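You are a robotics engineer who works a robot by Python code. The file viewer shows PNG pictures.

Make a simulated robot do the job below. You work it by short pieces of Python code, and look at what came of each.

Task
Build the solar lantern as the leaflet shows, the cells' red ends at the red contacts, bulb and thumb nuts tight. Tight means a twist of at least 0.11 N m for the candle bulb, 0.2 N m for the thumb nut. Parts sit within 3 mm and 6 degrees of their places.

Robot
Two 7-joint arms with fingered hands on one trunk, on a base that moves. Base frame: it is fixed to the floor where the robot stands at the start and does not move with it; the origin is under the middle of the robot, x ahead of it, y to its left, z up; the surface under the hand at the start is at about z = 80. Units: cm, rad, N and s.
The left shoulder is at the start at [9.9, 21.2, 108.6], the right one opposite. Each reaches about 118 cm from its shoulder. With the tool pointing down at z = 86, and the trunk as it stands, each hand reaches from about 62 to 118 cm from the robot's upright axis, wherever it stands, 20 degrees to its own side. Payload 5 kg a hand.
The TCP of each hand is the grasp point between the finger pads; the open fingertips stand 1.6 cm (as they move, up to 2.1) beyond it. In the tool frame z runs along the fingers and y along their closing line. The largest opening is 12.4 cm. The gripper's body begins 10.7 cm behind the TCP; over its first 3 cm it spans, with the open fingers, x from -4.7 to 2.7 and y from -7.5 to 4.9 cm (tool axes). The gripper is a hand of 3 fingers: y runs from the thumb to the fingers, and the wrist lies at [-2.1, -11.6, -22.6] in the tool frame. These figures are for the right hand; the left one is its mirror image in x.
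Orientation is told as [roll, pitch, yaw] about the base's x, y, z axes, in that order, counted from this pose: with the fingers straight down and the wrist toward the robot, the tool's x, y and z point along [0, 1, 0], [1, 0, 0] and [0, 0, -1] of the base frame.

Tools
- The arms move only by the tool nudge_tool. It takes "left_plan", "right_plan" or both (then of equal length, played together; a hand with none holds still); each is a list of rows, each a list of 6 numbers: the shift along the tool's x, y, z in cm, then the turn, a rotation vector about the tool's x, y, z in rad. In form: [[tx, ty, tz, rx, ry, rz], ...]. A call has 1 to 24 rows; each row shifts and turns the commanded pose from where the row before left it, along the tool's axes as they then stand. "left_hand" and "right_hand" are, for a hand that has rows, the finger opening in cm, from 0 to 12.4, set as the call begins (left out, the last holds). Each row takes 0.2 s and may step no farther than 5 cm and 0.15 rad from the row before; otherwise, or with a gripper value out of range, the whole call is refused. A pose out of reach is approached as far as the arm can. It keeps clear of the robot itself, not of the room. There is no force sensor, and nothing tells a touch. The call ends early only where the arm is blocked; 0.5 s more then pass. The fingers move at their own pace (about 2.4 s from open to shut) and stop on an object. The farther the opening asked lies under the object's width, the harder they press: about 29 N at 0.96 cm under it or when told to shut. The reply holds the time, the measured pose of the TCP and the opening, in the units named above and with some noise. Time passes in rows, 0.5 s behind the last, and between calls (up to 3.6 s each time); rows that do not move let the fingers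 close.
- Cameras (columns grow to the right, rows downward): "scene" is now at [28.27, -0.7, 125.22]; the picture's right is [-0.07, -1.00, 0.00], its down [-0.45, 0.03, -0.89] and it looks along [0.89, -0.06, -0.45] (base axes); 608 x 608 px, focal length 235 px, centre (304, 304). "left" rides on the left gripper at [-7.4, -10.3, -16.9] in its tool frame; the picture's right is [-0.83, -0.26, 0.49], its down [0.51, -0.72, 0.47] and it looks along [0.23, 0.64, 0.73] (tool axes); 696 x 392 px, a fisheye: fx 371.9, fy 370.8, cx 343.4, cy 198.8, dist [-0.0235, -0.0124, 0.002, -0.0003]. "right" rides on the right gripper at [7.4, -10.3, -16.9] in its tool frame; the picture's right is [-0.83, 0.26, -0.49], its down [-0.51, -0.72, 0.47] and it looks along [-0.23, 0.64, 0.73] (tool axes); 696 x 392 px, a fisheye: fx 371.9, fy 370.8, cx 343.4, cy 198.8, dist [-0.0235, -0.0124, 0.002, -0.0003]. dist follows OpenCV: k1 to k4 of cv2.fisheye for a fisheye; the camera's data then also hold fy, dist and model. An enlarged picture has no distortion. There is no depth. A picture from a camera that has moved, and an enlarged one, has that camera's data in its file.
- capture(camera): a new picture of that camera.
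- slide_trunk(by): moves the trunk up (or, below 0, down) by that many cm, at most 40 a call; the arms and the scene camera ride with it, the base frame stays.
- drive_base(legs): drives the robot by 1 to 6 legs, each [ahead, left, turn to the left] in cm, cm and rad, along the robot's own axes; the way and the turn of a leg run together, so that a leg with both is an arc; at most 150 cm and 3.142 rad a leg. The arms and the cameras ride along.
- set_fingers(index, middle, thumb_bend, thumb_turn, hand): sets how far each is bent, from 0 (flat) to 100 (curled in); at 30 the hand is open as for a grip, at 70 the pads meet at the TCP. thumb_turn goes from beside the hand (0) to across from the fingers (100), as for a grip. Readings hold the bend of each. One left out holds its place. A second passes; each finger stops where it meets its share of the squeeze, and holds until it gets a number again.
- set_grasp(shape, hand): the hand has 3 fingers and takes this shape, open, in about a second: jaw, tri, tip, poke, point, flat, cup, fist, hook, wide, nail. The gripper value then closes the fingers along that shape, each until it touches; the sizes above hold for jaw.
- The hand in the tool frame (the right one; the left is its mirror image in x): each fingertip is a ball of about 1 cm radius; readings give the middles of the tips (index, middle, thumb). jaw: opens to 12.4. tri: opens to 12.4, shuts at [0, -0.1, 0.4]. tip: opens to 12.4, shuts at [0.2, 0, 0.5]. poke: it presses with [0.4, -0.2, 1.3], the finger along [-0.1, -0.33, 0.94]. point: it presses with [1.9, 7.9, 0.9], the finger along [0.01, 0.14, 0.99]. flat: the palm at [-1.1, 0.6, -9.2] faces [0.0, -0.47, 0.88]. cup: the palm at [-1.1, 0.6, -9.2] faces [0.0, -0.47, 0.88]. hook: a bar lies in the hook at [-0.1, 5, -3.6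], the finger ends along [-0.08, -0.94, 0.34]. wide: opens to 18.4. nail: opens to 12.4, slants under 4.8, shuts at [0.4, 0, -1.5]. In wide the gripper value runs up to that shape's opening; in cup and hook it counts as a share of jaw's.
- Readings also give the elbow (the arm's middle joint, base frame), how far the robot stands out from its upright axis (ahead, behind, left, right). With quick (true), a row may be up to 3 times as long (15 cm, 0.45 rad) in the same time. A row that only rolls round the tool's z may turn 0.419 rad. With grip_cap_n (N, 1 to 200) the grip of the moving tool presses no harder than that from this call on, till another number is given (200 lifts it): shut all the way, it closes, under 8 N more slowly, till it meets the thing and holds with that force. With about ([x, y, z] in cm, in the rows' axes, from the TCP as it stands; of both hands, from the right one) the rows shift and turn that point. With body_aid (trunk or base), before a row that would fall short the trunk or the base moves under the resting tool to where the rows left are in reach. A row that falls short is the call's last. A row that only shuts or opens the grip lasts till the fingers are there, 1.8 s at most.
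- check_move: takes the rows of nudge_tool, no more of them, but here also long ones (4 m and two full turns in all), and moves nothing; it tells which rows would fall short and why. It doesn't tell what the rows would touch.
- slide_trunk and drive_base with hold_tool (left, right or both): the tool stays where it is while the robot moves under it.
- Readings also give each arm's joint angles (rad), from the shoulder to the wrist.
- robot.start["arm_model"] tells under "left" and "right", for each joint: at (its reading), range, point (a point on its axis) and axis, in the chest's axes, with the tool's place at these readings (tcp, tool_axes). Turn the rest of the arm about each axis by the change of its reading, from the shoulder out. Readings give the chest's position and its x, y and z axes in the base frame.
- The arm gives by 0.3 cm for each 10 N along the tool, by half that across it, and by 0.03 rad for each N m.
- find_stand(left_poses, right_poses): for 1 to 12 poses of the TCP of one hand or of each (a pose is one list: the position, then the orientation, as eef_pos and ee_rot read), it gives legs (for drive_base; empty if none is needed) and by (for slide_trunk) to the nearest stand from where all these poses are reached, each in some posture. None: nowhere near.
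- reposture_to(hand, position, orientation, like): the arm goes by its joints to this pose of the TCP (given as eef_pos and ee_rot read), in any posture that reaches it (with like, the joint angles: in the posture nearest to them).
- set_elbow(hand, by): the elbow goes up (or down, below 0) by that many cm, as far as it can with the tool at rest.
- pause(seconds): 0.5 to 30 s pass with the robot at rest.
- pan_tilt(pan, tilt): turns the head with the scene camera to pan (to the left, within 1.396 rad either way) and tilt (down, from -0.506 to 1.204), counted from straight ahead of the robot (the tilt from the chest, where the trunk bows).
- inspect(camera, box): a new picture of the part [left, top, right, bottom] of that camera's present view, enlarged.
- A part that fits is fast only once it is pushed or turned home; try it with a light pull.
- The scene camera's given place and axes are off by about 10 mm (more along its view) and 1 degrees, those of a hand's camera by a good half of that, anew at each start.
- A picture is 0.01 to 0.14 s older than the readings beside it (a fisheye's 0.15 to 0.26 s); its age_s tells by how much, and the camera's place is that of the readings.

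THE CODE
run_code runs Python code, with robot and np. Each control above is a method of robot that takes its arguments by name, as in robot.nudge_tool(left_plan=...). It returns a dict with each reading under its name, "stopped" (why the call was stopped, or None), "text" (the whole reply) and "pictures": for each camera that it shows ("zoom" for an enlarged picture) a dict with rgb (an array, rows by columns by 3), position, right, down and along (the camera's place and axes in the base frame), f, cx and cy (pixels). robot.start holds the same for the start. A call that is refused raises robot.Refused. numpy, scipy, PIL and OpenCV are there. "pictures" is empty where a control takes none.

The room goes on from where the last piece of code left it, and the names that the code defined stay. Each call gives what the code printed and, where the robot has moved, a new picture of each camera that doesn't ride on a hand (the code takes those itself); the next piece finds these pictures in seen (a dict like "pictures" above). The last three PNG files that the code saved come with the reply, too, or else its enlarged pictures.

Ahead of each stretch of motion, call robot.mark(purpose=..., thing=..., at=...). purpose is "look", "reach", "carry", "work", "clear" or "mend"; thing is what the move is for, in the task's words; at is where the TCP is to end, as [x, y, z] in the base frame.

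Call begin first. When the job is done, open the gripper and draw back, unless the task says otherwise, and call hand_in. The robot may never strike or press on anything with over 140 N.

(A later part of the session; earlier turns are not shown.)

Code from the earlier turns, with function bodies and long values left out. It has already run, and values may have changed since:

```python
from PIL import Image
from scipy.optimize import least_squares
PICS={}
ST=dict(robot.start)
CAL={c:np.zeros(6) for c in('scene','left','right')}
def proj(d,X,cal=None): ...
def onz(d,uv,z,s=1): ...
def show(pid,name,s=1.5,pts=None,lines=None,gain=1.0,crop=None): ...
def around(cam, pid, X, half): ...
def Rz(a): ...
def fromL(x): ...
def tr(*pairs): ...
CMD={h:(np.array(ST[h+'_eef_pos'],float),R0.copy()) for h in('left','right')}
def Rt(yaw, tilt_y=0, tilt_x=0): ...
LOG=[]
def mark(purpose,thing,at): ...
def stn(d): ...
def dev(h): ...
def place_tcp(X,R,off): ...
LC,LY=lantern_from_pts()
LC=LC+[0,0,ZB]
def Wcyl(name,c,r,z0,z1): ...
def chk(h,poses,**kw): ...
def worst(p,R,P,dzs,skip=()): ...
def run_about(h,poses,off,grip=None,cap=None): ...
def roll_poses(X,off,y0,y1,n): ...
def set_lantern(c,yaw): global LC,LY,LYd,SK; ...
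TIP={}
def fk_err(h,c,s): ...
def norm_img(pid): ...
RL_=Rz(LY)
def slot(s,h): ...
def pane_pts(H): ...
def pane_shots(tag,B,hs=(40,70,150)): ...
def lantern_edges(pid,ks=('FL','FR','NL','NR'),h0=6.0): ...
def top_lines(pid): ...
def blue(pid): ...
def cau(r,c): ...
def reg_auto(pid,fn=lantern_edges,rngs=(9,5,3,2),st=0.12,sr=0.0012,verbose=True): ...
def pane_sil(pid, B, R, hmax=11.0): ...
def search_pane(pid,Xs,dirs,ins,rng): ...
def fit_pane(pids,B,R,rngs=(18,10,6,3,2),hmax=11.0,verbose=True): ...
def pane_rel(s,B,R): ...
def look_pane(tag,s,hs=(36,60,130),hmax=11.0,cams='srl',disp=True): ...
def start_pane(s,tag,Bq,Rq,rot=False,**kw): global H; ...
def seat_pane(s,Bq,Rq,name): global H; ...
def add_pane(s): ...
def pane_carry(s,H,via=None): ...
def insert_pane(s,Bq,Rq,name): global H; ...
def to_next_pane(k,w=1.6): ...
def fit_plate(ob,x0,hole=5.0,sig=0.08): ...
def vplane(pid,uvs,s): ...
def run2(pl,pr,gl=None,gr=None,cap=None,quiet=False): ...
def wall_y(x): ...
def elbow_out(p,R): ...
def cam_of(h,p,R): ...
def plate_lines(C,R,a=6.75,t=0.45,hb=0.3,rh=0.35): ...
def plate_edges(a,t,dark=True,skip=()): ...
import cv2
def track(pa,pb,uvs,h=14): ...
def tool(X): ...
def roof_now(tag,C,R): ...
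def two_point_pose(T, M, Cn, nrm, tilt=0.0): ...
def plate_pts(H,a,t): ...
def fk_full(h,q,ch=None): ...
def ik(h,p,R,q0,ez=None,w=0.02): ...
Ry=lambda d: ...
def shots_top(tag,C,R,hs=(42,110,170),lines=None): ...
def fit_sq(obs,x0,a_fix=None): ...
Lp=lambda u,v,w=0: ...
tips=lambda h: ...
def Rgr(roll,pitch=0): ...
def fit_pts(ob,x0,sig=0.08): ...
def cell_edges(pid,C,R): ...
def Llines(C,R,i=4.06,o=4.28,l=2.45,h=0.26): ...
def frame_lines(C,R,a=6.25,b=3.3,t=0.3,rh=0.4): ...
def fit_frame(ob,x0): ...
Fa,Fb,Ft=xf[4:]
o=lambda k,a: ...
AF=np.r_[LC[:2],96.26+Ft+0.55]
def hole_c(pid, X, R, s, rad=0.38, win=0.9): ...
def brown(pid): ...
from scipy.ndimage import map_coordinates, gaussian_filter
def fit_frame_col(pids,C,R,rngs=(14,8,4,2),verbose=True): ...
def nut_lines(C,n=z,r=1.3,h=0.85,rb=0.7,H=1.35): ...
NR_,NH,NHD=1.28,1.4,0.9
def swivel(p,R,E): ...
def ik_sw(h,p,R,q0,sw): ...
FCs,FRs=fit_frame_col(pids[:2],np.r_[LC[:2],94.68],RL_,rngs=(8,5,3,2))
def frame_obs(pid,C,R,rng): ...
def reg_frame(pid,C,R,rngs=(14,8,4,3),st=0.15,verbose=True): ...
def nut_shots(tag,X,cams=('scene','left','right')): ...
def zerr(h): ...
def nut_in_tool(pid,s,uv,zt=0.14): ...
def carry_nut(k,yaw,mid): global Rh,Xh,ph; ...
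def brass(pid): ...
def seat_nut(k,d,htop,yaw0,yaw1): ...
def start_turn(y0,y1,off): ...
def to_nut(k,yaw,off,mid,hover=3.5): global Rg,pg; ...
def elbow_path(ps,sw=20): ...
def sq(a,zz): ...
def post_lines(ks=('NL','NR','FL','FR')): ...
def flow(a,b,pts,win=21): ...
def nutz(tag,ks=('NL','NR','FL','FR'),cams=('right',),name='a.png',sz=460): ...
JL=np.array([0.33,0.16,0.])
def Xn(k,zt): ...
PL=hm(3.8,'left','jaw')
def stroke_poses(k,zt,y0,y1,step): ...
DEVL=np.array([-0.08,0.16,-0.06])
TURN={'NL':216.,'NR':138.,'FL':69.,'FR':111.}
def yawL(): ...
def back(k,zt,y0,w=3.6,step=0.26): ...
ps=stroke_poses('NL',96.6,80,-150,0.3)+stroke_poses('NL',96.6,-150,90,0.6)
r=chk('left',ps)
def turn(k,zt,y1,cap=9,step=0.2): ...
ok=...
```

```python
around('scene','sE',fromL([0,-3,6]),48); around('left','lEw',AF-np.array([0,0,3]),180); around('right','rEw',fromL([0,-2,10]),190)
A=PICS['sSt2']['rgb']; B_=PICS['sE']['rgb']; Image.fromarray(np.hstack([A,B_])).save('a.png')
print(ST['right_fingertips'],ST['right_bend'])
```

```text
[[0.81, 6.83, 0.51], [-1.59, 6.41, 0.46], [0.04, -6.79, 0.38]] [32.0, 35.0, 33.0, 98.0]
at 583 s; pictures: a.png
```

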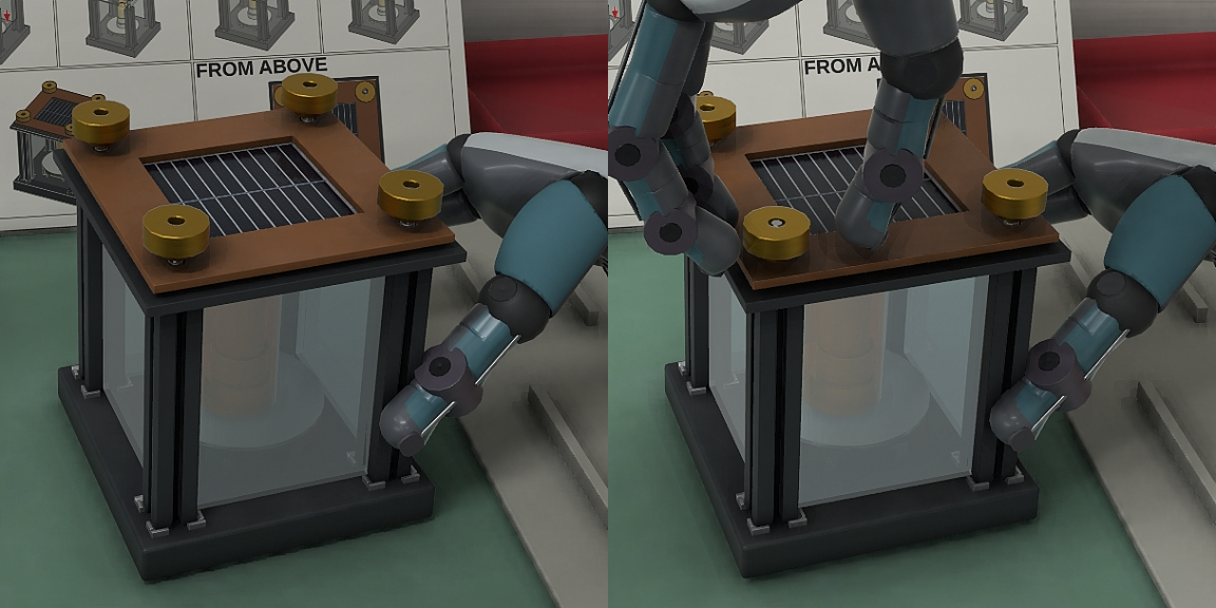

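```python
REFID='sSt2'; LC_REF=LC.copy(); LY_REF=LY; FC_REF=FCs.copy(); FR_REF=FRs.copy()
Lf=[((160,528),82.15),((197,520),82.15),((141,500),82.15),((374,484),82.15),((411,477),82.15),((91,390),82.15),((80,378),82.15),((146,578),80.3),((433,516),80.3),((60,372),82),((465,258),93.7),((151,312),93.7),((454,240),94.5),((156,289),94.5),((141,158),94.6),((362,213),94.6),((295,137),94.6),((64,143),94.6)]
Sf=[((591,320),80.9),((532,388),81.3),((468,42),84),((365,92),86),((230,68),88),((300,66),88),((450,45),88),((385,40),89),((255,40),89),((480,110),81),((50,88),87),((20,128),85),((30,190),82),((130,45),89)]
LX=np.array([onz(REFID,np.array(uv,float),zz) for uv,zz in Lf]); SX=np.array([onz(REFID,np.array(uv,float),zz) for uv,zz in Sf])
def lantern_now(pid=None,apply=False):
    global RL_,FCs,FRs,AF
    if pid is None: pid='sT%d'%len(PICS); around('scene',pid,LC_REF+Rz(LY_REF)@np.array([0,-3,6.]),48)
    A=norm_img(REFID); B_=norm_img(pid); key=stn(PICS[pid]); CAL[key]=CAL[stn(PICS[REFID])].copy()
    def trk(F,guess):
        f=(np.array([a for a,_ in F],np.float32)-0.5).reshape(-1,1,2); g=(guess-0.5).astype(np.float32).reshape(-1,1,2)
        g,st,er=cv2.calcOpticalFlowPyrLK(A,B_,f,g,winSize=(23,23),maxLevel=1,flags=cv2.OPTFLOW_USE_INITIAL_FLOW); return g[:,0]+0.5,(st[:,0]==1)&(er[:,0]<11)
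    g,m=trk(Sf,proj(pid,SX)); b=CAL[key].copy()
    def fs(x): return np.r_[(proj(pid,SX[m],{'scene':CAL['scene'],key:b+np.r_[0,x[0],x[1],0,0,0]})-g[m]).ravel(),x/0.5]
    q=least_squares(fs,[1e-4,1e-4],loss='cauchy',f_scale=0.5); CAL[key]=b+np.r_[0,q.x,0,0,0]; ns=m.sum()
    mv=lambda x,X: LC_REF+np.r_[x[:2],0]+(X-LC_REF)@Rz(x[2]).T
    x=np.r_[LC[:2]-LC_REF[:2],LY-LY_REF]
    for it in range(2):
        g,m=trk(Lf,proj(pid,mv(x,LX))); q=least_squares(lambda x:(proj(pid,mv(x,LX[m]))-g[m]).ravel(),x+1e-4,loss='cauchy',f_scale=0.7); x=q.x
    print('  lantern d',np.round(x[:2],3),'dyaw',round(np.degrees(x[2]),2),'n',ns,m.sum(),'med',np.median(np.abs(q.fun)).round(2))
    if apply:
        set_lantern(LC_REF[:2]+x[:2],LY_REF+x[2]); RL_=Rz(LY); FCs=mv(x,FC_REF); FRs=Rz(x[2])@FR_REF
        for k in TIP: Wcyl('nutOn'+k,TIP[k],1.28,94.7,96.55)
        print('  ',{k:np.round(v[:2],2).tolist() for k,v in TIP.items()})
    return x
for p_ in('sSt','sSt3','sSt4'): lantern_now(p_)
x=lantern_now('sE',apply=True)
reg_frame('lEw',FCs,FRs); reg_frame('rEw',FCs,FRs); dev('left')
show('lEw','a.png',1.3,lines=frame_lines(FCs,FRs,Fa,Fb,Ft,0.38),pts=TIP)
print(nut_in_tool('lD',1,(349,314),0.25))
```

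```text
lantern d [-0.005  0.006] dyaw -0.04 n 14 17 med 0.18
  lantern d [-0.004  0.003] dyaw -0.07 n 14 18 med 0.05
  lantern d [-0.063  0.014] dyaw -0.36 n 9 11 med 0.09
  lantern d [-0.129  0.162] dyaw -1.23 n 9 11 med 0.11
   {'NL': [75.96, -6.5], 'NR': [78.12, -16.27], 'FL': [85.72, -4.34], 'FR': [87.89, -14.1]}
  regF lEw [-0.092  0.14  -0.139] n 269 med 0.27
  regF rEw [-0.04   0.231 -0.057] n 253 med 0.49
  dev left [76.375 -7.032 96.527] off [-0.037  0.095 -0.063] [ 0.068 -0.539  0.039]
[0.328 0.375 0.25 ]
at 585 s; pictures: a.png
```

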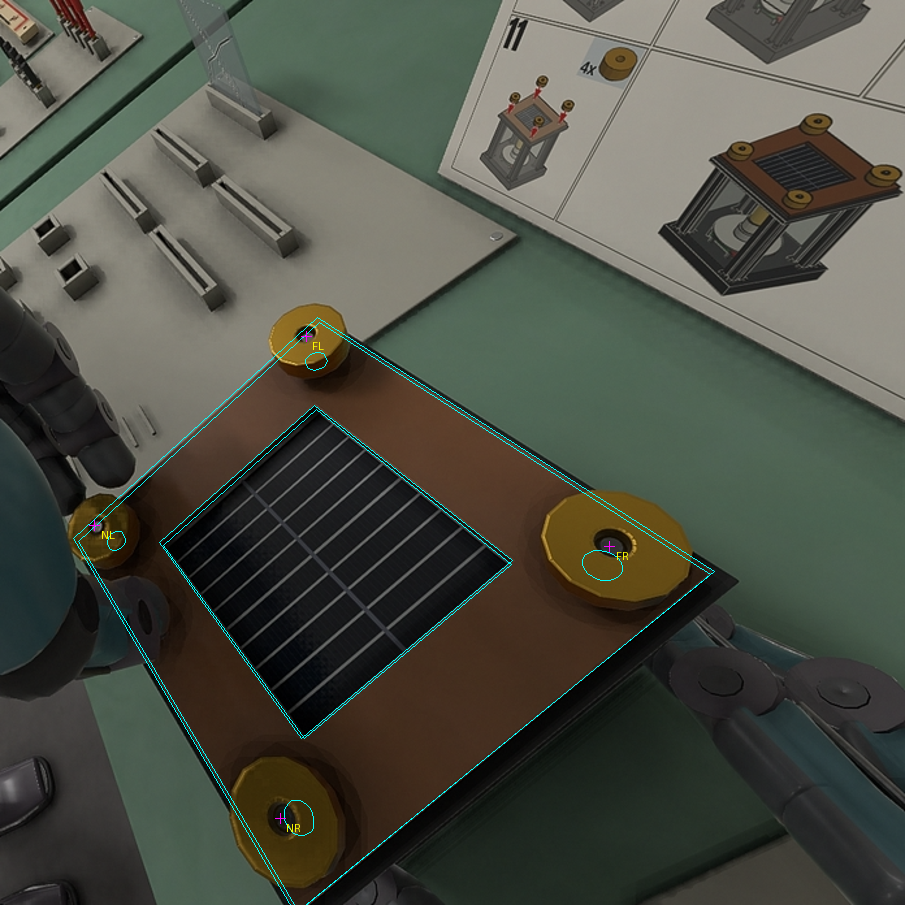

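```python
print(nut_in_tool('lB',1,(343,329),0.15))
DEVL=np.array([-0.08,0.25,-0.06]); ok=True
for zt,zn in((96.50,96.45),(96.45,96.42),(96.42,96.40)):
    if not(ok and turn('NL',zt,-146)): break
    print(zerr('left'))
    ok=back('NL',zn,88)
around('scene','sF',TIP['NL'],14); around('left','lF',TIP['NL'],60); around('right','rF',TIP['NL'],70)
lantern_now(); print(zerr('left'))
```

```text
[0.354 0.097 0.15 ]
left t 590.7 pos [75.84 -6.14 96.49] err [-0.148  0.252 -0.07 ] rot err(deg) [-0.62  -0.001 -0.389] w 1.18 stopped None
    NL turn 1148 tips [[-0.87, 1.37, 0.54], [1.6, 1.44, 0.41], [-0.26, -1.56, 0.25]] gap 2.96 bend [67.0, 68.0, 66.0, 100.0] R [83.3, -15.44, 85.93] 11.24
  lantern d [-0.242  0.306] dyaw -1.34 n 10 11 med 0.14
[-0.127 -0.07   0.072]
at 592 s; pictures: scene, 2078_zoom.png, 2080_zoom.png, 2082_zoom.png
```

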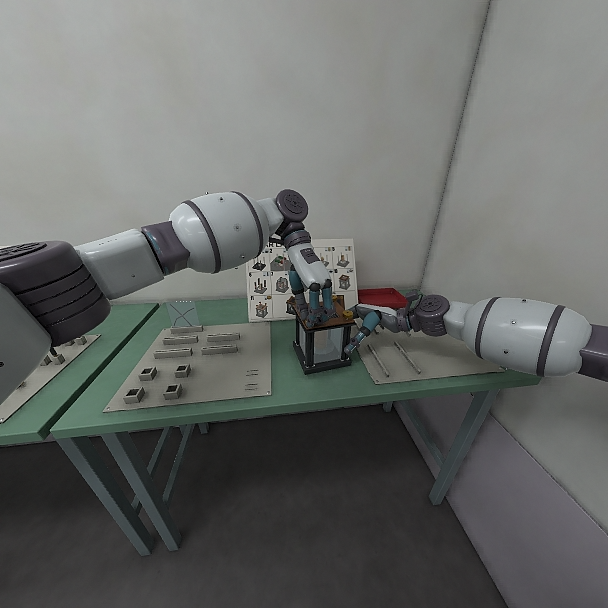

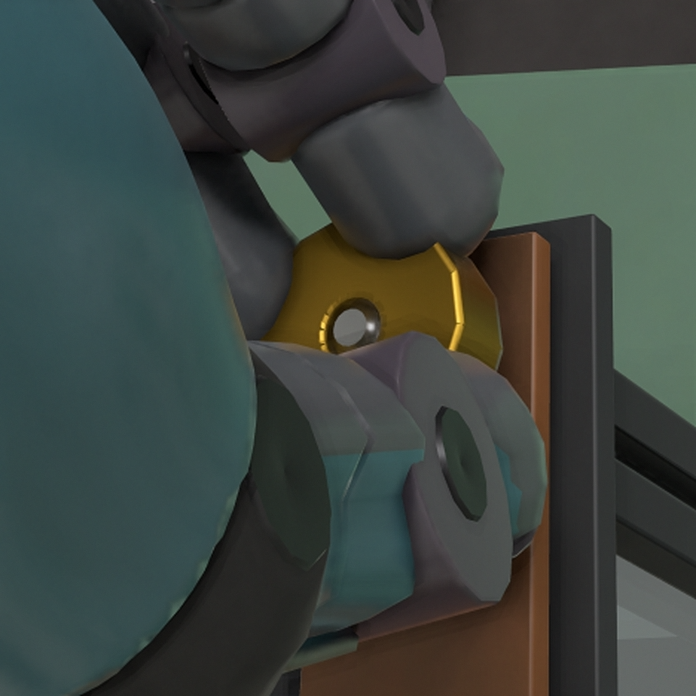

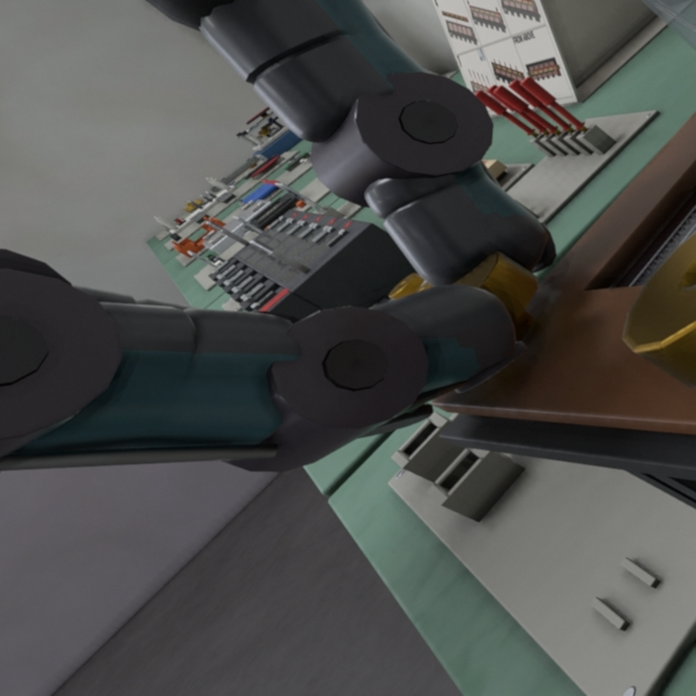

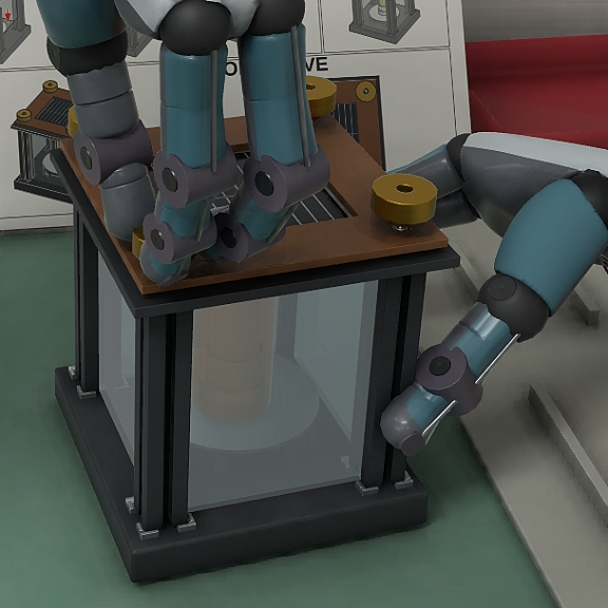

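```python
x=lantern_now(apply=True)
around('right','rF2',TIP['NL']-[0,0,0.9],36); around('scene','sF2',TIP['NL']-[0,0,0.3],10); around('left','lF2',TIP['NL'],36)
ims=[]
for pid in('rF2','sF2','lF2'):
    show(pid,'t.png',640/PICS[pid]['rgb'].shape[0],gain=2.0); ims.append(np.array(Image.open('t.png').convert('RGB')))
Image.fromarray(np.hstack(ims)).save('a.png'); import os; os.remove('t.png')
dev('left'); dev('right'); print(ST['left_fingertips'],ST['left_bend'],ST['right_fingertips'])
```

```text
lantern d [-0.241  0.309] dyaw -1.34 n 10 11 med 0.15
   {'NL': [75.85, -6.35], 'NR': [78.0, -16.11], 'FL': [85.62, -4.2], 'FR': [87.77, -13.97]}
  dev left [75.797 -6.188 96.616] off [-0.19   0.203  0.056] [-0.327 -0.03  -0.252]
  dev right [ 83.421 -15.507  86.014] off [ 0.154 -0.09   0.089] [-0.322  0.042 -0.116]
[[-0.87, 1.37, 0.54], [1.6, 1.44, 0.41], [-0.26, -1.56, 0.25]] [67.0, 68.0, 66.0, 100.0] [[0.89, 6.56, 0.48], [-1.55, 6.33, 0.52], [-0.04, -6.71, 0.46]]
at 597 s; pictures: a.png
```

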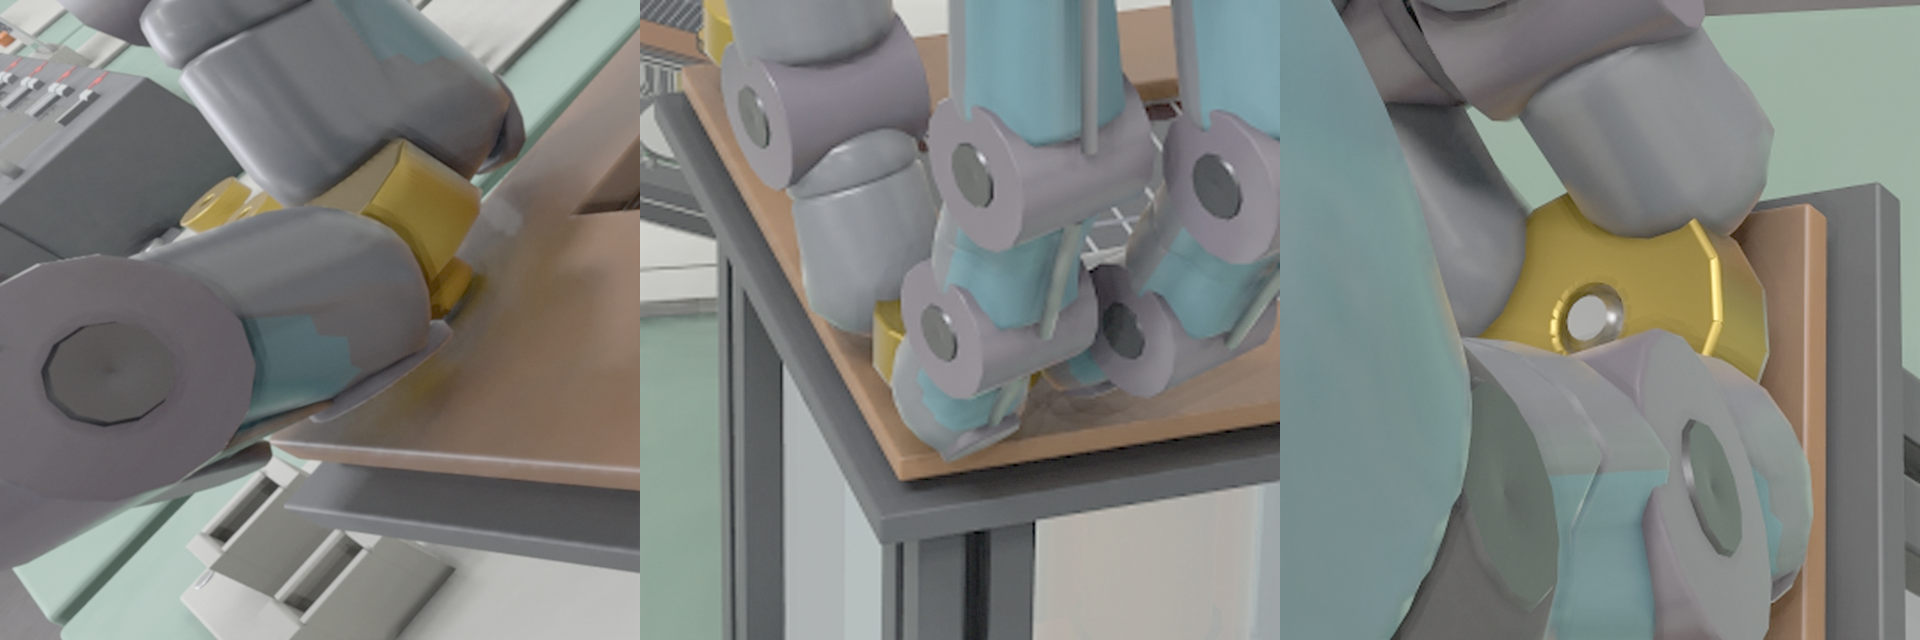

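```python
around('right','rFw',fromL([0,-2,10]),190); reg_frame('rFw',FCs,FRs)
around('right','rF3',TIP['NL']-[0,0,0.9],32)
print(stn(PICS['rF3']),stn(PICS['rFw'])); CAL[stn(PICS['rF3'])]=CAL[stn(PICS['rFw'])]
ims=[]
for zt in(96.23,96.07):
    C_=np.array([*TIP['NL'][:2],zt]); show('rF3','a.png',900/696,lines=nut_lines(C_,h=0.9,H=1.38,r=NR_,rb=0.67)+frame_lines(FCs,FRs,Fa,Fb,Ft,0.38)[:4],gain=2.0); ims.append(np.array(Image.open('a.png').convert('RGB')))
Image.fromarray(np.hstack(ims)).save('a.png')
```

```text
regF rFw [-0.089  0.181 -0.098] n 260 med 0.48
('right', np.float64(76.01), np.float64(-28.48), np.float64(100.93)) ('right', np.float64(76.01), np.float64(-28.47), np.float64(100.93))
at 600 s; pictures: a.png
```

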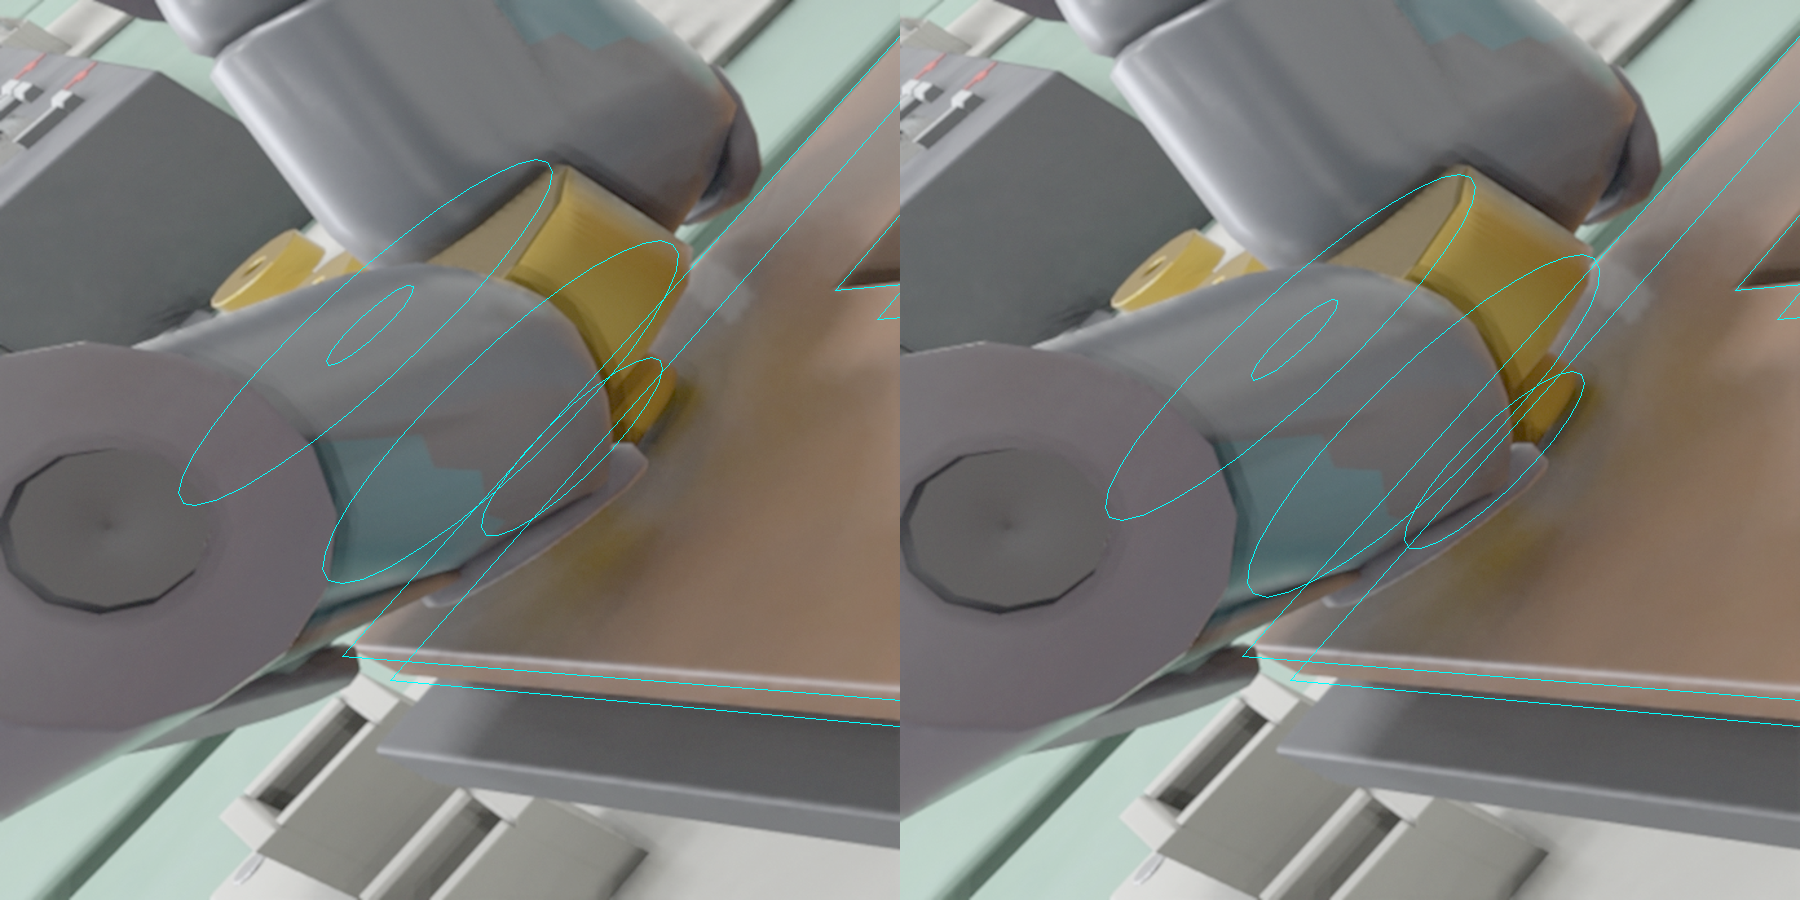

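```python
for h,c,s in LOG:
    if h=='left' and np.linalg.norm(c[0][:2]-LC[:2])<2.5 and s['time_s']<200 and s['left_width']<3:
        yaw=np.degrees(np.arctan2(c[1][1,1],c[1][0,1])); t=np.array(s['left_fingertips'])
        print(s['time_s'],round(yaw),np.round(c[0],2),t.tolist(),round((t[0,1]+t[1,1])/2-t[2,1],2),s['left_bend'],np.round(fk_err('left',c,s)[1],2))
print()
for h,c,s in LOG:
    if h=='right' and s['time_s']>400 and s['right_width']<2.6 and s['right_shape']=='jaw':
        yaw=np.degrees(np.arctan2(c[1][1,1],c[1][0,1])); t=np.array(s['right_fingertips'])
        print(s['time_s'],round(yaw),np.round(c[0],2),t.tolist(),round((t[0,1]+t[1,1])/2-t[2,1],2))
print(Fa,Fb)
```

```text
.54], [1.33, -0.43, -5.68], [-0.08, -2.1, 0.26]] 2.89 [62.0, 93.0, 63.0, 100.0] [-0.16  0.43 -0.07]
66.6 29 [79.64 -9.4  84.42] [[-0.19, 2.01, 0.54], [1.33, -0.43, -5.68], [-0.08, -2.1, 0.26]] 2.89 [62.0, 93.0, 63.0, 100.0] [-0.15  0.35 -0.02]
68.1 29 [79.64 -9.4  84.42] [[-0.35, 1.26, 0.5], [1.3, -0.3, -6.31], [0.02, -1.52, 0.35]] 2.0 [67.0, 96.0, 67.0, 100.0] [-0.18  0.49  0.02]
69.7 29 [79.61 -9.29 86.92] [[-0.35, 1.26, 0.5], [1.23, -0.3, -7.16], [0.02, -1.52, 0.35]] 2.0 [67.0, 100.0, 67.0, 100.0] [-0.16  0.3   0.08]
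74.9 29 [79.52 -9.35 84.29] [[-0.3, 1.37, 0.46], [1.23, -0.3, -7.16], [-0.02, -1.51, 0.36]] 2.04 [67.0, 100.0, 67.0, 100.0] [-0.09  0.2  -0.22]
76.4 29 [79.47 -9.4  84.16] [[-0.23, 1.93, 0.54], [1.29, -0.35, -7.05], [0.03, -1.95, 0.28]] 2.74 [62.0, 100.0, 64.0, 100.0] [-0.01  0.05 -0.28]
79.5 22 [ 81.91 -10.15  84.35] [[-0.16, 2.24, 0.44], [1.32, -0.49, -5.69], [0.05, -2.42, 0.42]] 3.3 [61.0, 93.0, 62.0, 100.0] [-0.09 -0.35 -0.15]
80.9 22 [ 81.96 -10.26  84.34] [[-0.18, 2.28, 0.53], [1.32, -0.49, -5.69], [0.05, -2.5, 0.42]] 3.4 [60.0, 93.0, 61.0, 100.0] [-0.24  0.41 -0.12]
94.8 -8 [ 82.54 -10.47  87.34] [[-0.19, 1.77, 0.63], [1.23, -0.29, -7.08], [-0.02, -2.41, 0.35]] 3.15 [63.0, 100.0, 62.0, 100.0] [-0.05 -0.3   0.12]
96.7 -8 [ 82.27 -10.47  85.64] [[-0.19, 1.77, 0.63], [1.23, -0.29, -7.08], [-0.02, -2.41, 0.35]] 3.15 [63.0, 100.0, 62.0, 100.0] [ 0.06 -0.3   0.09]
97.8 -8 [ 82.27 -10.47  85.14] [[-0.19, 1.77, 0.63], [1.23, -0.29, -7.08], [0.12, -2.33, 0.26]] 3.07 [63.0, 100.0, 62.0, 100.0] [ 0.06 -0.19 -0.05]
115.0 68 [ 82.34 -10.79  90.12] [[-0.81, 1.44, 0.33], [1.6, 1.41, 0.5], [-0.02, -1.73, 0.4]] 3.16 [68.0, 67.0, 66.0, 100.0] [ 0.   -0.31  0.13]
116.6 68 [ 82.4  -10.74  88.97] [[-0.81, 1.44, 0.33], [1.6, 1.41, 0.5], [-0.02, -1.73, 0.4]] 3.16 [68.0, 67.0, 66.0, 100.0] [-0.04 -0.04  0.09]
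117.8 68 [ 82.4  -10.74  88.62] [[-0.92, 1.34, 0.52], [1.6, 1.41, 0.5], [-0.02, -1.73, 0.4]] 3.1 [67.0, 67.0, 66.0, 100.0] [-0.17 -0.16  0.17]
118.9 68 [ 82.4  -10.74  88.22] [[-0.78, 1.36, 0.43], [1.6, 1.41, 0.5], [-0.02, -1.73, 0.4]] 3.12 [68.0, 67.0, 66.0, 100.0] [-0.09 -0.17  0.13]
124.1 -124 [ 81.73 -10.21  88.34] [[-0.94, 1.32, 0.54], [1.55, 1.45, 0.61], [0.1, -1.82, 0.38]] 3.2 [68.0, 66.0, 66.0, 100.0] [-0.47 -0.56  0.28]
125.8 -165 [ 82.03 -10.08  88.32] [[-0.82, 1.21, 0.48], [1.48, 1.4, 0.54], [-0.03, -1.78, 0.41]] 3.08 [69.0, 67.0, 66.0, 100.0] [-0.22 -0.3   0.18]
132.0 95 [ 82.48 -10.61  88.98] [[-0.94, 2.28, 0.55], [1.65, 2.46, 0.47], [0.01, -2.49, 0.47]] 4.86 [61.0, 61.0, 61.0, 100.0] [ 0.01 -0.34  0.16]
137.6 -170 [ 82.08 -10.12  88.98] [[-0.86, 1.26, 0.52], [1.6, 1.5, 0.45], [-0.02, -1.81, 0.3]] 3.19 [68.0, 67.0, 65.0, 100.0] [-0.62 -0.11  0.14]
143.9 62 [ 82.33 -10.75  89.  ] [[-0.88, 2.46, 0.49], [1.58, 2.27, 0.55], [0.06, -2.57, 0.26]] 4.94 [61.0, 61.0, 61.0, 100.0] [ 0.1  -0.18 -0.15]
149.7 -137 [ 81.79 -10.09  88.67] [[-0.88, 1.53, 0.52], [1.48, 1.48, 0.44], [-0.02, -1.58, 0.27]] 3.08 [67.0, 67.0, 66.0, 100.0] [-0.87 -0.21 -0.29]
155.2 62 [ 82.33 -10.78  89.  ] [[-0.78, 2.41, 0.46], [1.43, 2.36, 0.56], [-0.01, -2.56, 0.23]] 4.94 [61.0, 61.0, 61.0, 100.0] [ 0.12 -0.03  0.2 ]
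160.8 -137 [ 81.79 -10.12  88.7 ] [[-0.82, 1.09, 0.59], [1.5, 1.5, 0.56], [0.01, -1.76, 0.3]] 3.06 [68.0, 67.0, 65.0, 100.0] [-0.63 -0.03 -0.41]
166.6 62 [ 82.33 -10.78  89.02] [[-0.98, 2.49, 0.57], [1.62, 2.41, 0.47], [0.06, -2.53, 0.31]] 4.98 [61.0, 61.0, 61.0, 100.0] [ 0.09 -0.34 -0.17]
170.2 2 [ 81.92 -10.91  88.77] [[-0.85, 1.4, 0.45], [1.5, 1.58, 0.51], [0.03, -1.66, 0.36]] 3.15 [67.0, 66.0, 65.0, 100.0] [ 0.13 -0.23 -0.06]
171.7 -34 [ 81.68 -10.78  88.7 ] [[-0.89, 1.36, 0.47], [1.6, 1.57, 0.34], [0.03, -1.66, 0.36]] 3.12 [68.0, 66.0, 66.0, 100.0] [ 0.03 -0.51 -0.2 ]
173.1 -70 [ 81.57 -10.54  88.63] [[-0.89, 1.36, 0.47], [1.58, 1.47, 0.31], [-0.07, -1.69, 0.34]] 3.1 [68.0, 67.0, 66.0, 100.0] [-0.06 -0.52 -0.02]
174.5 -106 [ 81.62 -10.28  88.56] [[-0.97, 1.23, 0.43], [1.6, 1.56, 0.33], [-0.02, -1.69, 0.27]] 3.08 [69.0, 67.0, 65.0, 100.0] [-0.36 -0.63 -0.1 ]
175.9 -142 [ 81.82 -10.1   88.49] [[-0.84, 1.21, 0.45], [1.56, 1.59, 0.41], [-0.43, -1.62, 0.32]] 3.02 [69.0, 67.0, 65.0, 100.0] [-0.3  -0.29  0.34]
177.1 -160 [ 81.95 -10.06  88.41] [[-0.89, 0.98, 0.41], [1.63, 1.63, 0.53], [-0.25, -1.5, 0.24]] 2.8 [70.0, 66.0, 65.0, 100.0] [-0.44 -0.2   0.38]
178.6 -160 [ 81.95 -10.06  88.41] [[-0.84, 2.35, 0.49], [1.58, 2.39, 0.51], [0.07, -2.56, 0.48]] 4.93 [61.0, 61.0, 61.0, 100.0] [-0.22 -0.2   0.16]
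181.5 -45 [ 81.75 -10.6   88.81] [[-0.84, 2.35, 0.49], [1.58, 2.39, 0.51], [0.02, -2.37, 0.4]] 4.74 [61.0, 61.0, 61.0, 100.0] [-0.28  0.1   0.16]
185.5 -77 [ 81.74 -10.45  88.51] [[-0.9, 1.61, 0.47], [1.61, 1.4, 0.39], [-0.49, -1.5, 0.31]] 3.0 [66.0, 68.0, 66.0, 100.0] [-0.29 -0.1   0.57]
199.7 10 [ 82.   -11.12  90.25] [[-0.92, 2.25, 0.49], [1.64, 2.38, 0.48], [0.0, -2.57, 0.4]] 4.88 [62.0, 61.0, 61.0, 100.0] [-0.22 -0.15 -0.13]

416.8 3 [ 87.24 -30.2   81.98] [[0.81, 1.84, 0.45], [-1.55, 2.01, 0.45], [-0.05, -2.17, 0.35]] 4.1
418.2 3 [ 87.24 -30.2   84.98] [[0.81, 1.84, 0.45], [-1.61, 2.03, 0.46], [-0.01, -2.17, 0.4]] 4.11
421.3 13 [86.87 -9.37 97.31] [[0.75, 2.04, 0.5], [-1.61, 2.03, 0.46], [0.09, -2.21, 0.26]] 4.24
422.9 15 [86.9  -9.45 97.03] [[0.9, 1.91, 0.5], [-1.61, 2.03, 0.46], [-0.02, -2.27, 0.38]] 4.24
424.4 15 [86.95 -9.34 95.92] [[0.9, 1.91, 0.5], [-1.61, 2.03, 0.46], [-0.02, -2.27, 0.38]] 4.24
424.8 15 [86.95 -9.34 95.67] [[0.9, 1.91, 0.5], [-1.61, 2.03, 0.46], [0.03, -2.22, 0.24]] 4.19
432.9 -10 [ 96.58 -44.85  82.15] [[0.83, 1.69, 0.46], [-1.61, 1.88, 0.45], [0.03, -1.82, 0.32]] 3.6
437.0 90 [ 78.08 -16.63  98.38] [[0.86, 1.55, 0.39], [-1.66, 1.81, 0.4], [0.03, -1.82, 0.32]] 3.5
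438.3 90 [ 77.93 -16.65  97.56] [[0.86, 1.55, 0.39], [-1.66, 1.81, 0.4], [0.03, -1.82, 0.32]] 3.5
438.8 90 [ 77.93 -16.65  97.26] [[0.86, 1.55, 0.39], [-1.66, 1.81, 0.4], [0.03, -1.82, 0.32]] 3.5
439.5 90 [ 77.93 -16.65  96.96] [[0.86, 1.55, 0.39], [-1.66, 1.81, 0.4], [0.03, -1.82, 0.32]] 3.5
440.2 90 [ 77.93 -16.65  96.66] [[0.86, 1.55, 0.39], [-1.66, 1.81, 0.4], [0.06, -1.94, 0.31]] 3.62
441.1 90 [ 77.93 -16.65  96.41] [[0.86, 1.55, 0.39], [-1.49, 1.78, 0.42], [-0.03, -1.78, 0.35]] 3.44
444.9 -48 [ 78.4  -16.15  96.54] [[0.86, 1.55, 0.39], [-1.52, 1.85, 0.49], [-0.03, -1.78, 0.35]] 3.48
452.4 -5 [100.76 -42.4   82.19] [[0.92, 2.05, 0.54], [-1.51, 1.23, 0.36], [-0.01, -1.84, 0.2]] 3.48
453.4 -5 [100.76 -42.5   84.69] [[0.92, 2.05, 0.54], [-1.51, 1.23, 0.36], [0.06, -1.81, 0.34]] 3.45
456.8 75 [85.92 -4.68 98.28] [[0.71, 1.88, 0.42], [-1.51, 1.11, 0.3], [-0.1, -1.91, 0.33]] 3.4
458.1 75 [85.97 -4.64 97.54] [[0.91, 1.87, 0.53], [-1.52, 1.17, 0.25], [0.05, -1.9, 0.31]] 3.42
459.3 75 [85.97 -4.64 96.71] [[0.8, 1.9, 0.51], [-1.54, 1.09, 0.22], [0.09, -1.83, 0.38]] 3.32
461.6 6 [85.52 -4.79 96.71] [[0.82, 2.0, 0.58], [-1.66, 1.05, 0.19], [0.0, -1.9, 0.31]] 3.42
469.9 -5 [ 99.01 -51.1   82.1 ] [[0.85, 2.08, 0.49], [-1.64, 1.41, 0.36], [-0.19, -1.71, 0.25]] 3.46
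470.9 -5 [ 99.01 -51.1   84.6 ] [[0.85, 2.08, 0.49], [-1.55, 1.33, 0.31], [-0.1, -1.78, 0.36]] 3.49
474.5 85 [ 88.31 -14.37  98.28] [[0.77, 2.01, 0.48], [-1.6, 1.23, 0.19], [0.07, -1.84, 0.26]] 3.46
475.6 85 [ 88.42 -14.27  97.46] [[0.77, 2.01, 0.48], [-1.6, 1.23, 0.19], [0.06, -1.87, 0.35]] 3.49
476.5 85 [ 88.42 -14.27  96.63] [[0.79, 1.88, 0.55], [-1.6, 1.23, 0.19], [0.03, -1.86, 0.29]] 3.42
479.5 -26 [ 87.77 -14.32  96.63] [[0.79, 1.88, 0.55], [-1.6, 1.23, 0.19], [-0.17, -1.91, 0.31]] 3.46
486.9 -110 [ 75.54 -54.71  81.99] [[0.87, 1.71, 0.52], [-1.58, 1.67, 0.52], [-0.05, -2.12, 0.29]] 3.81
487.9 -110 [ 75.54 -54.71  84.49] [[0.94, 1.44, 0.52], [-1.58, 1.67, 0.52], [0.04, -2.05, 0.31]] 3.6
492.0 -15 [75.88 -6.37 98.28] [[0.92, 1.52, 0.41], [-1.58, 1.67, 0.52], [-0.02, -1.89, 0.35]] 3.48
493.2 -15 [75.89 -6.21 97.49] [[0.92, 1.52, 0.41], [-1.58, 1.67, 0.52], [-0.02, -1.89, 0.35]] 3.48
494.1 -15 [75.89 -6.21 96.66] [[0.79, 1.41, 0.48], [-1.58, 1.67, 0.52], [-0.02, -1.89, 0.35]] 3.43
6.406829076116104 3.6981690741466333
at 600 s; pictures: none, as the robot has not moved
```

```python
DEVL=np.array([-0.13,0.33,-0.06])
print(Xn('NL',96.5),CMD['left'][0]+CMD['left'][1]@JL)
def back(k,zt,y0,w=3.6,step=0.26,settle=0):
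    p,R=CMD['left']; Xc=p+R@JL; y1=yawL(); n=int(np.ceil(np.radians(abs(y1-y0))/step))+1; rows=[CMD['left']]+roll_poses(Xc,JL,y1,y0,n)
    Xe=Xn(k,zt)
    if np.linalg.norm(Xe-Xc)>1e-3: rows+=[(place_tcp(Xe,Rt(y0),JL),Rt(y0))]
    rows+=[rows[-1]]*settle
    mark('work','thumb nut',rows[-1][0]); r=run_about('left',rows,JL,grip=w); return r['stopped'] is None
back('NL',96.38,28,settle=1); print(zerr('left'),ST['left_fingertips'])
around('right','rG',TIP['NL']-[0,0,0.9],32); around('scene','sG',TIP['NL']-[0,0,0.3],10); around('left','lG',TIP['NL'],50)
def strip(pids,sz=640,gain=1.8,name='a.png'):
    ims=[np.array(Image.fromarray((255*(PICS[p]['rgb']/255.)**(1/gain)).astype(np.uint8)).resize((sz,sz),Image.BICUBIC)) for p in pids]; Image.fromarray(np.hstack(ims)).save(name)
strip(['rG','sG','lG'])
```

```text
[75.985 -6.677 96.56 ] [76.04  -6.755 96.56 ]
left t 604.7 pos [76.   -6.83 96.46] err [0.002 0.213 0.02 ] rot err(deg) [-0.141 -0.465  0.303] w 3.51 stopped None
[-0.144  0.02  -0.042] [[-0.84, 2.86, 0.56], [1.54, 2.74, 0.5], [0.01, -2.85, 0.38]]
at 606 s; pictures: scene, a.png
```

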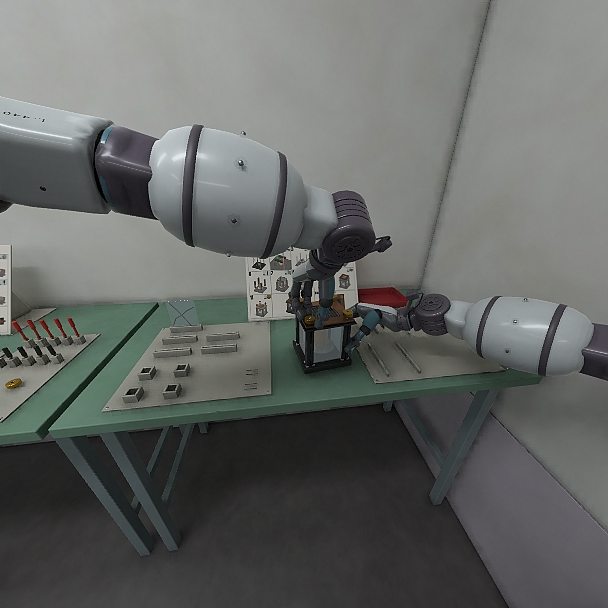

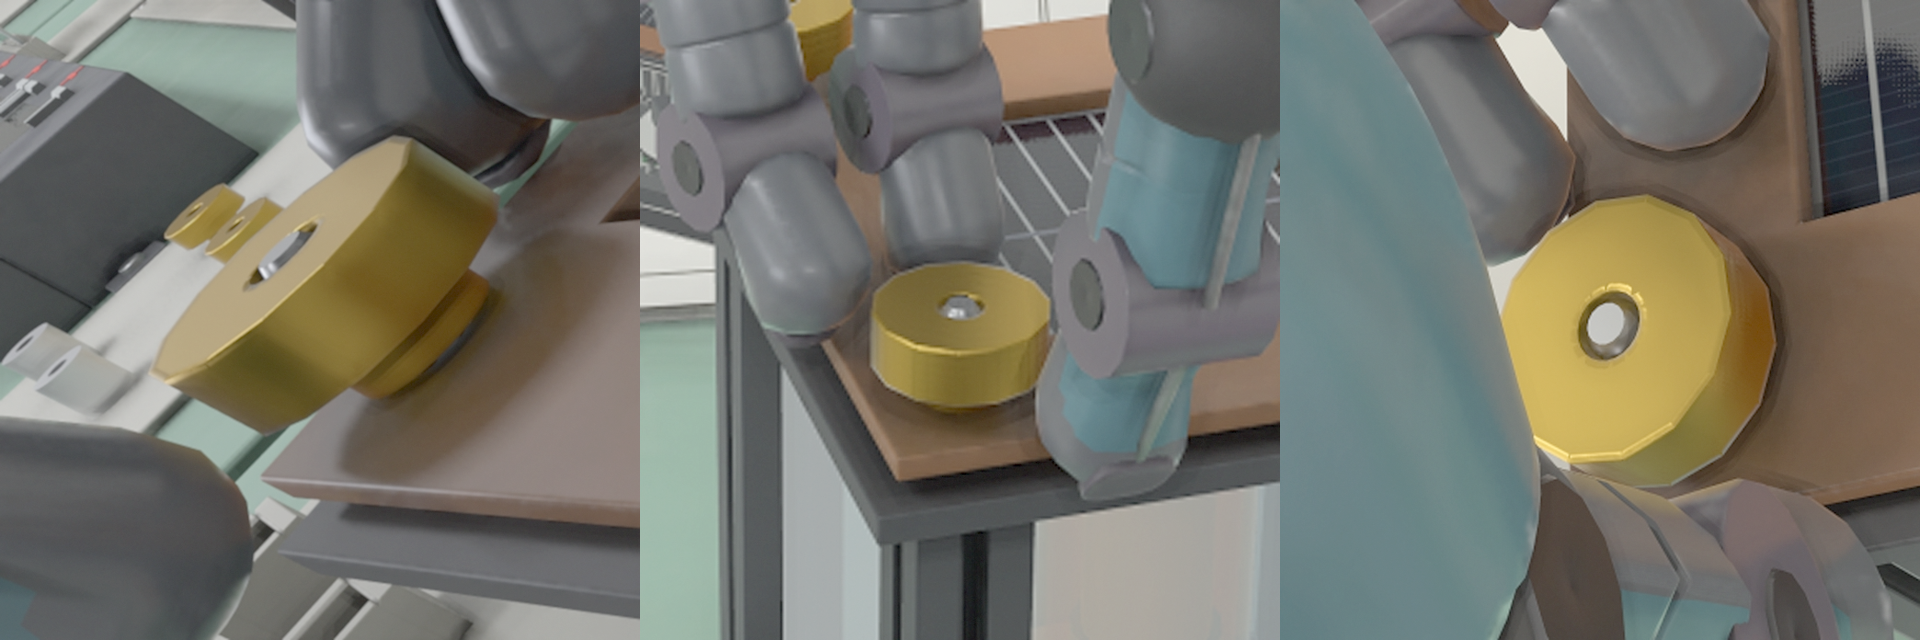

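```python
def vert_phase(pid,C,r=1.28,verbose=True):
    # phase (deg, mod 30) of the 12-sided top outline in the base frame, from the picture's edges
    a=PICS[pid]['rgb'].astype(float); g=gaussian_filter(np.log(a.mean(2)+8),1.0); br=(a[...,1]-a[...,2])/(a.sum(-1)+30)
    return None
turn('NL',96.38,-32,cap=12,step=0.18); print(zerr('left'),fk_err('left',CMD['left'],ST)[1]); dev('left')
around('right','rH',TIP['NL']-[0,0,0.9],32); around('scene','sH',TIP['NL']-[0,0,0.3],10); around('left','lH',TIP['NL'],50)
strip(['rH','sH','lH'])
```

```text
left t 608.6 pos [75.44 -6.81 96.18] err [-0.234  0.062 -0.26 ] rot err(deg) [ 0.304 -0.055 -0.143] w 1.48 stopped None
    NL turn 1208 tips [[-0.94, 1.51, 0.49], [1.61, 1.71, 0.56], [0.03, -1.77, 0.33]] gap 3.38 bend [67.0, 64.0, 65.0, 100.0] R [83.39, -15.58, 85.95] 11.43
[-0.274 -0.26  -0.064] [ 0.33   0.023 -0.047]
  dev left [75.517 -6.74  96.375] off [-0.157  0.131 -0.065] [ 0.192 -0.011  0.029]
at 610 s; pictures: scene, a.png
```

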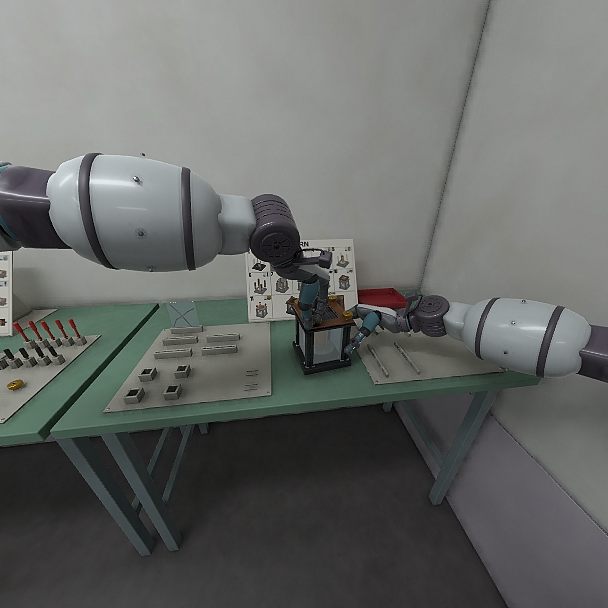

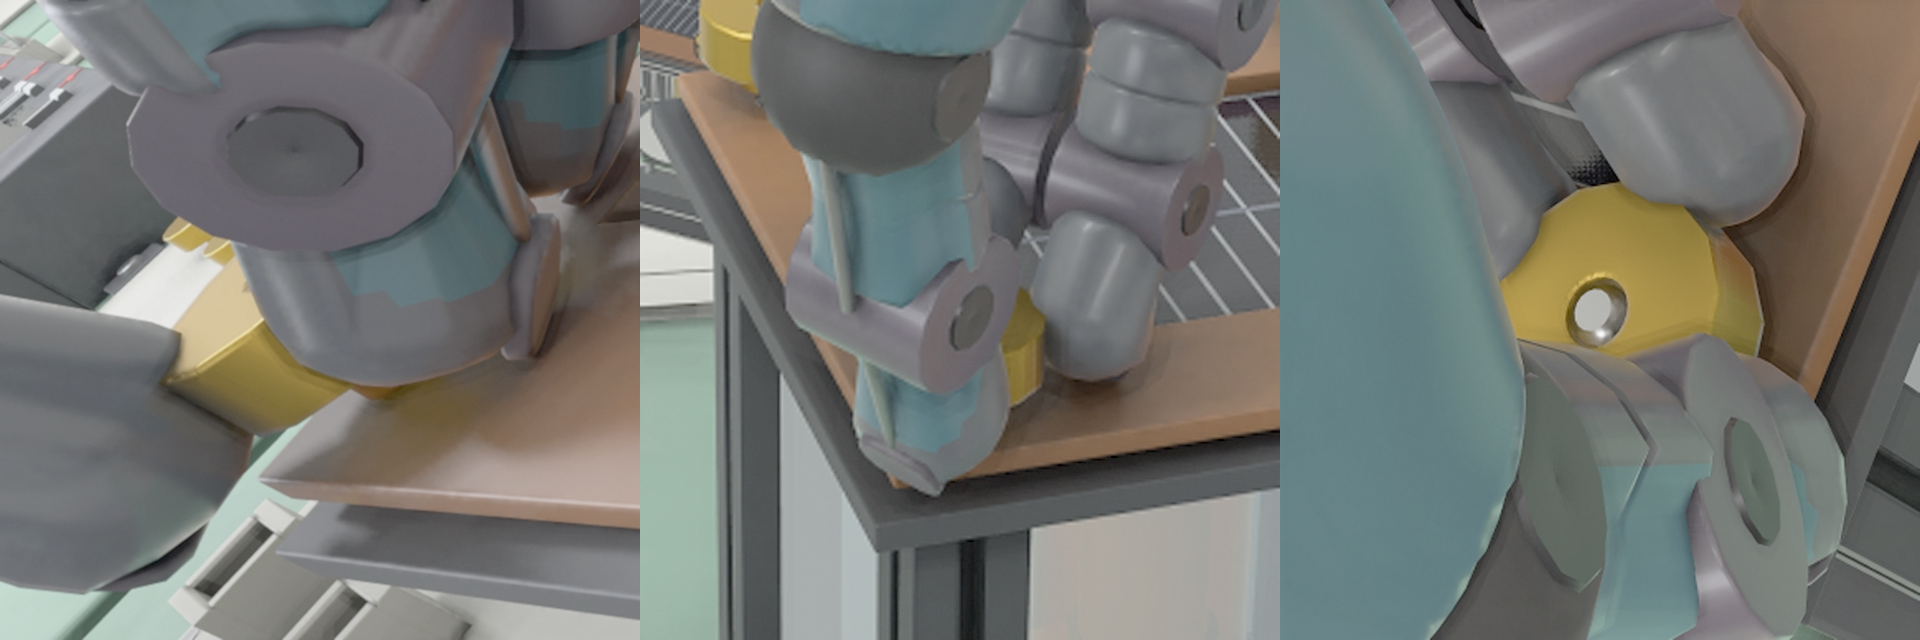

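```python
def turn(k,zt,y1,cap=9,step=0.2,gv=0.8,regrip=True):
    y0=yawL(); s0=(place_tcp(Xn(k,zt),Rt(y0),JL),Rt(y0)); ps=stroke_poses(k,zt,y0,y1,step)
    mv=np.linalg.norm(s0[0]-CMD['left'][0])>1e-3
    lead=([s0] if mv else [])+([s0] if regrip else [])
    mark('work','thumb nut',ps[-1][0]); r=run_about('left',lead+ps,JL,grip=gv if regrip else None,cap=cap if regrip else None); TURN[k]+=y0-y1
    t=np.array(ST['left_fingertips']); gap=(t[0,1]+t[1,1])/2-t[2,1]
    print('   ',k,'turn',round(TURN[k]),'tips',t.tolist(),'gap',round(gap,2),'zerr',zerr('left'),'yawerr',round(fk_err('left',CMD['left'],ST)[1][2],2),'R',ST['right_eef_pos'],ST['right_width'])
    return r['stopped'] is None and abs(t[2,0])<0.18 and 3.15<gap<4.2
ok=turn('NL',96.30,-146,regrip=False)
if ok:
    back('NL',96.30,88)
around('right','rH',TIP['NL']-[0,0,0.9],32); around('scene','sH',TIP['NL']-[0,0,0.3],10); around('left','lH',TIP['NL'],50)
strip(['rH','sH','lH']); print(zerr('left'))
```

```text
left t 612.5 pos [75.8  -5.82 96.25] err [-0.133  0.494 -0.11 ] rot err(deg) [-0.284 -0.193  0.354] w 1.66 stopped None
    NL turn 1322 tips [[-0.93, 1.52, 0.41], [1.61, 1.71, 0.56], [-0.15, -1.79, 0.25]] gap 3.4 zerr [ 0.04  -0.11  -0.048] yawerr 0.46 R [83.38, -15.57, 85.94] 11.38
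left t 617.8 pos [76.27 -6.77 96.29] err [-0.039  0.078 -0.07 ] rot err(deg) [-0.183 -0.338  0.293] w 3.62 stopped None
[-0.146 -0.07   0.075]
at 620 s; pictures: scene, a.png
```

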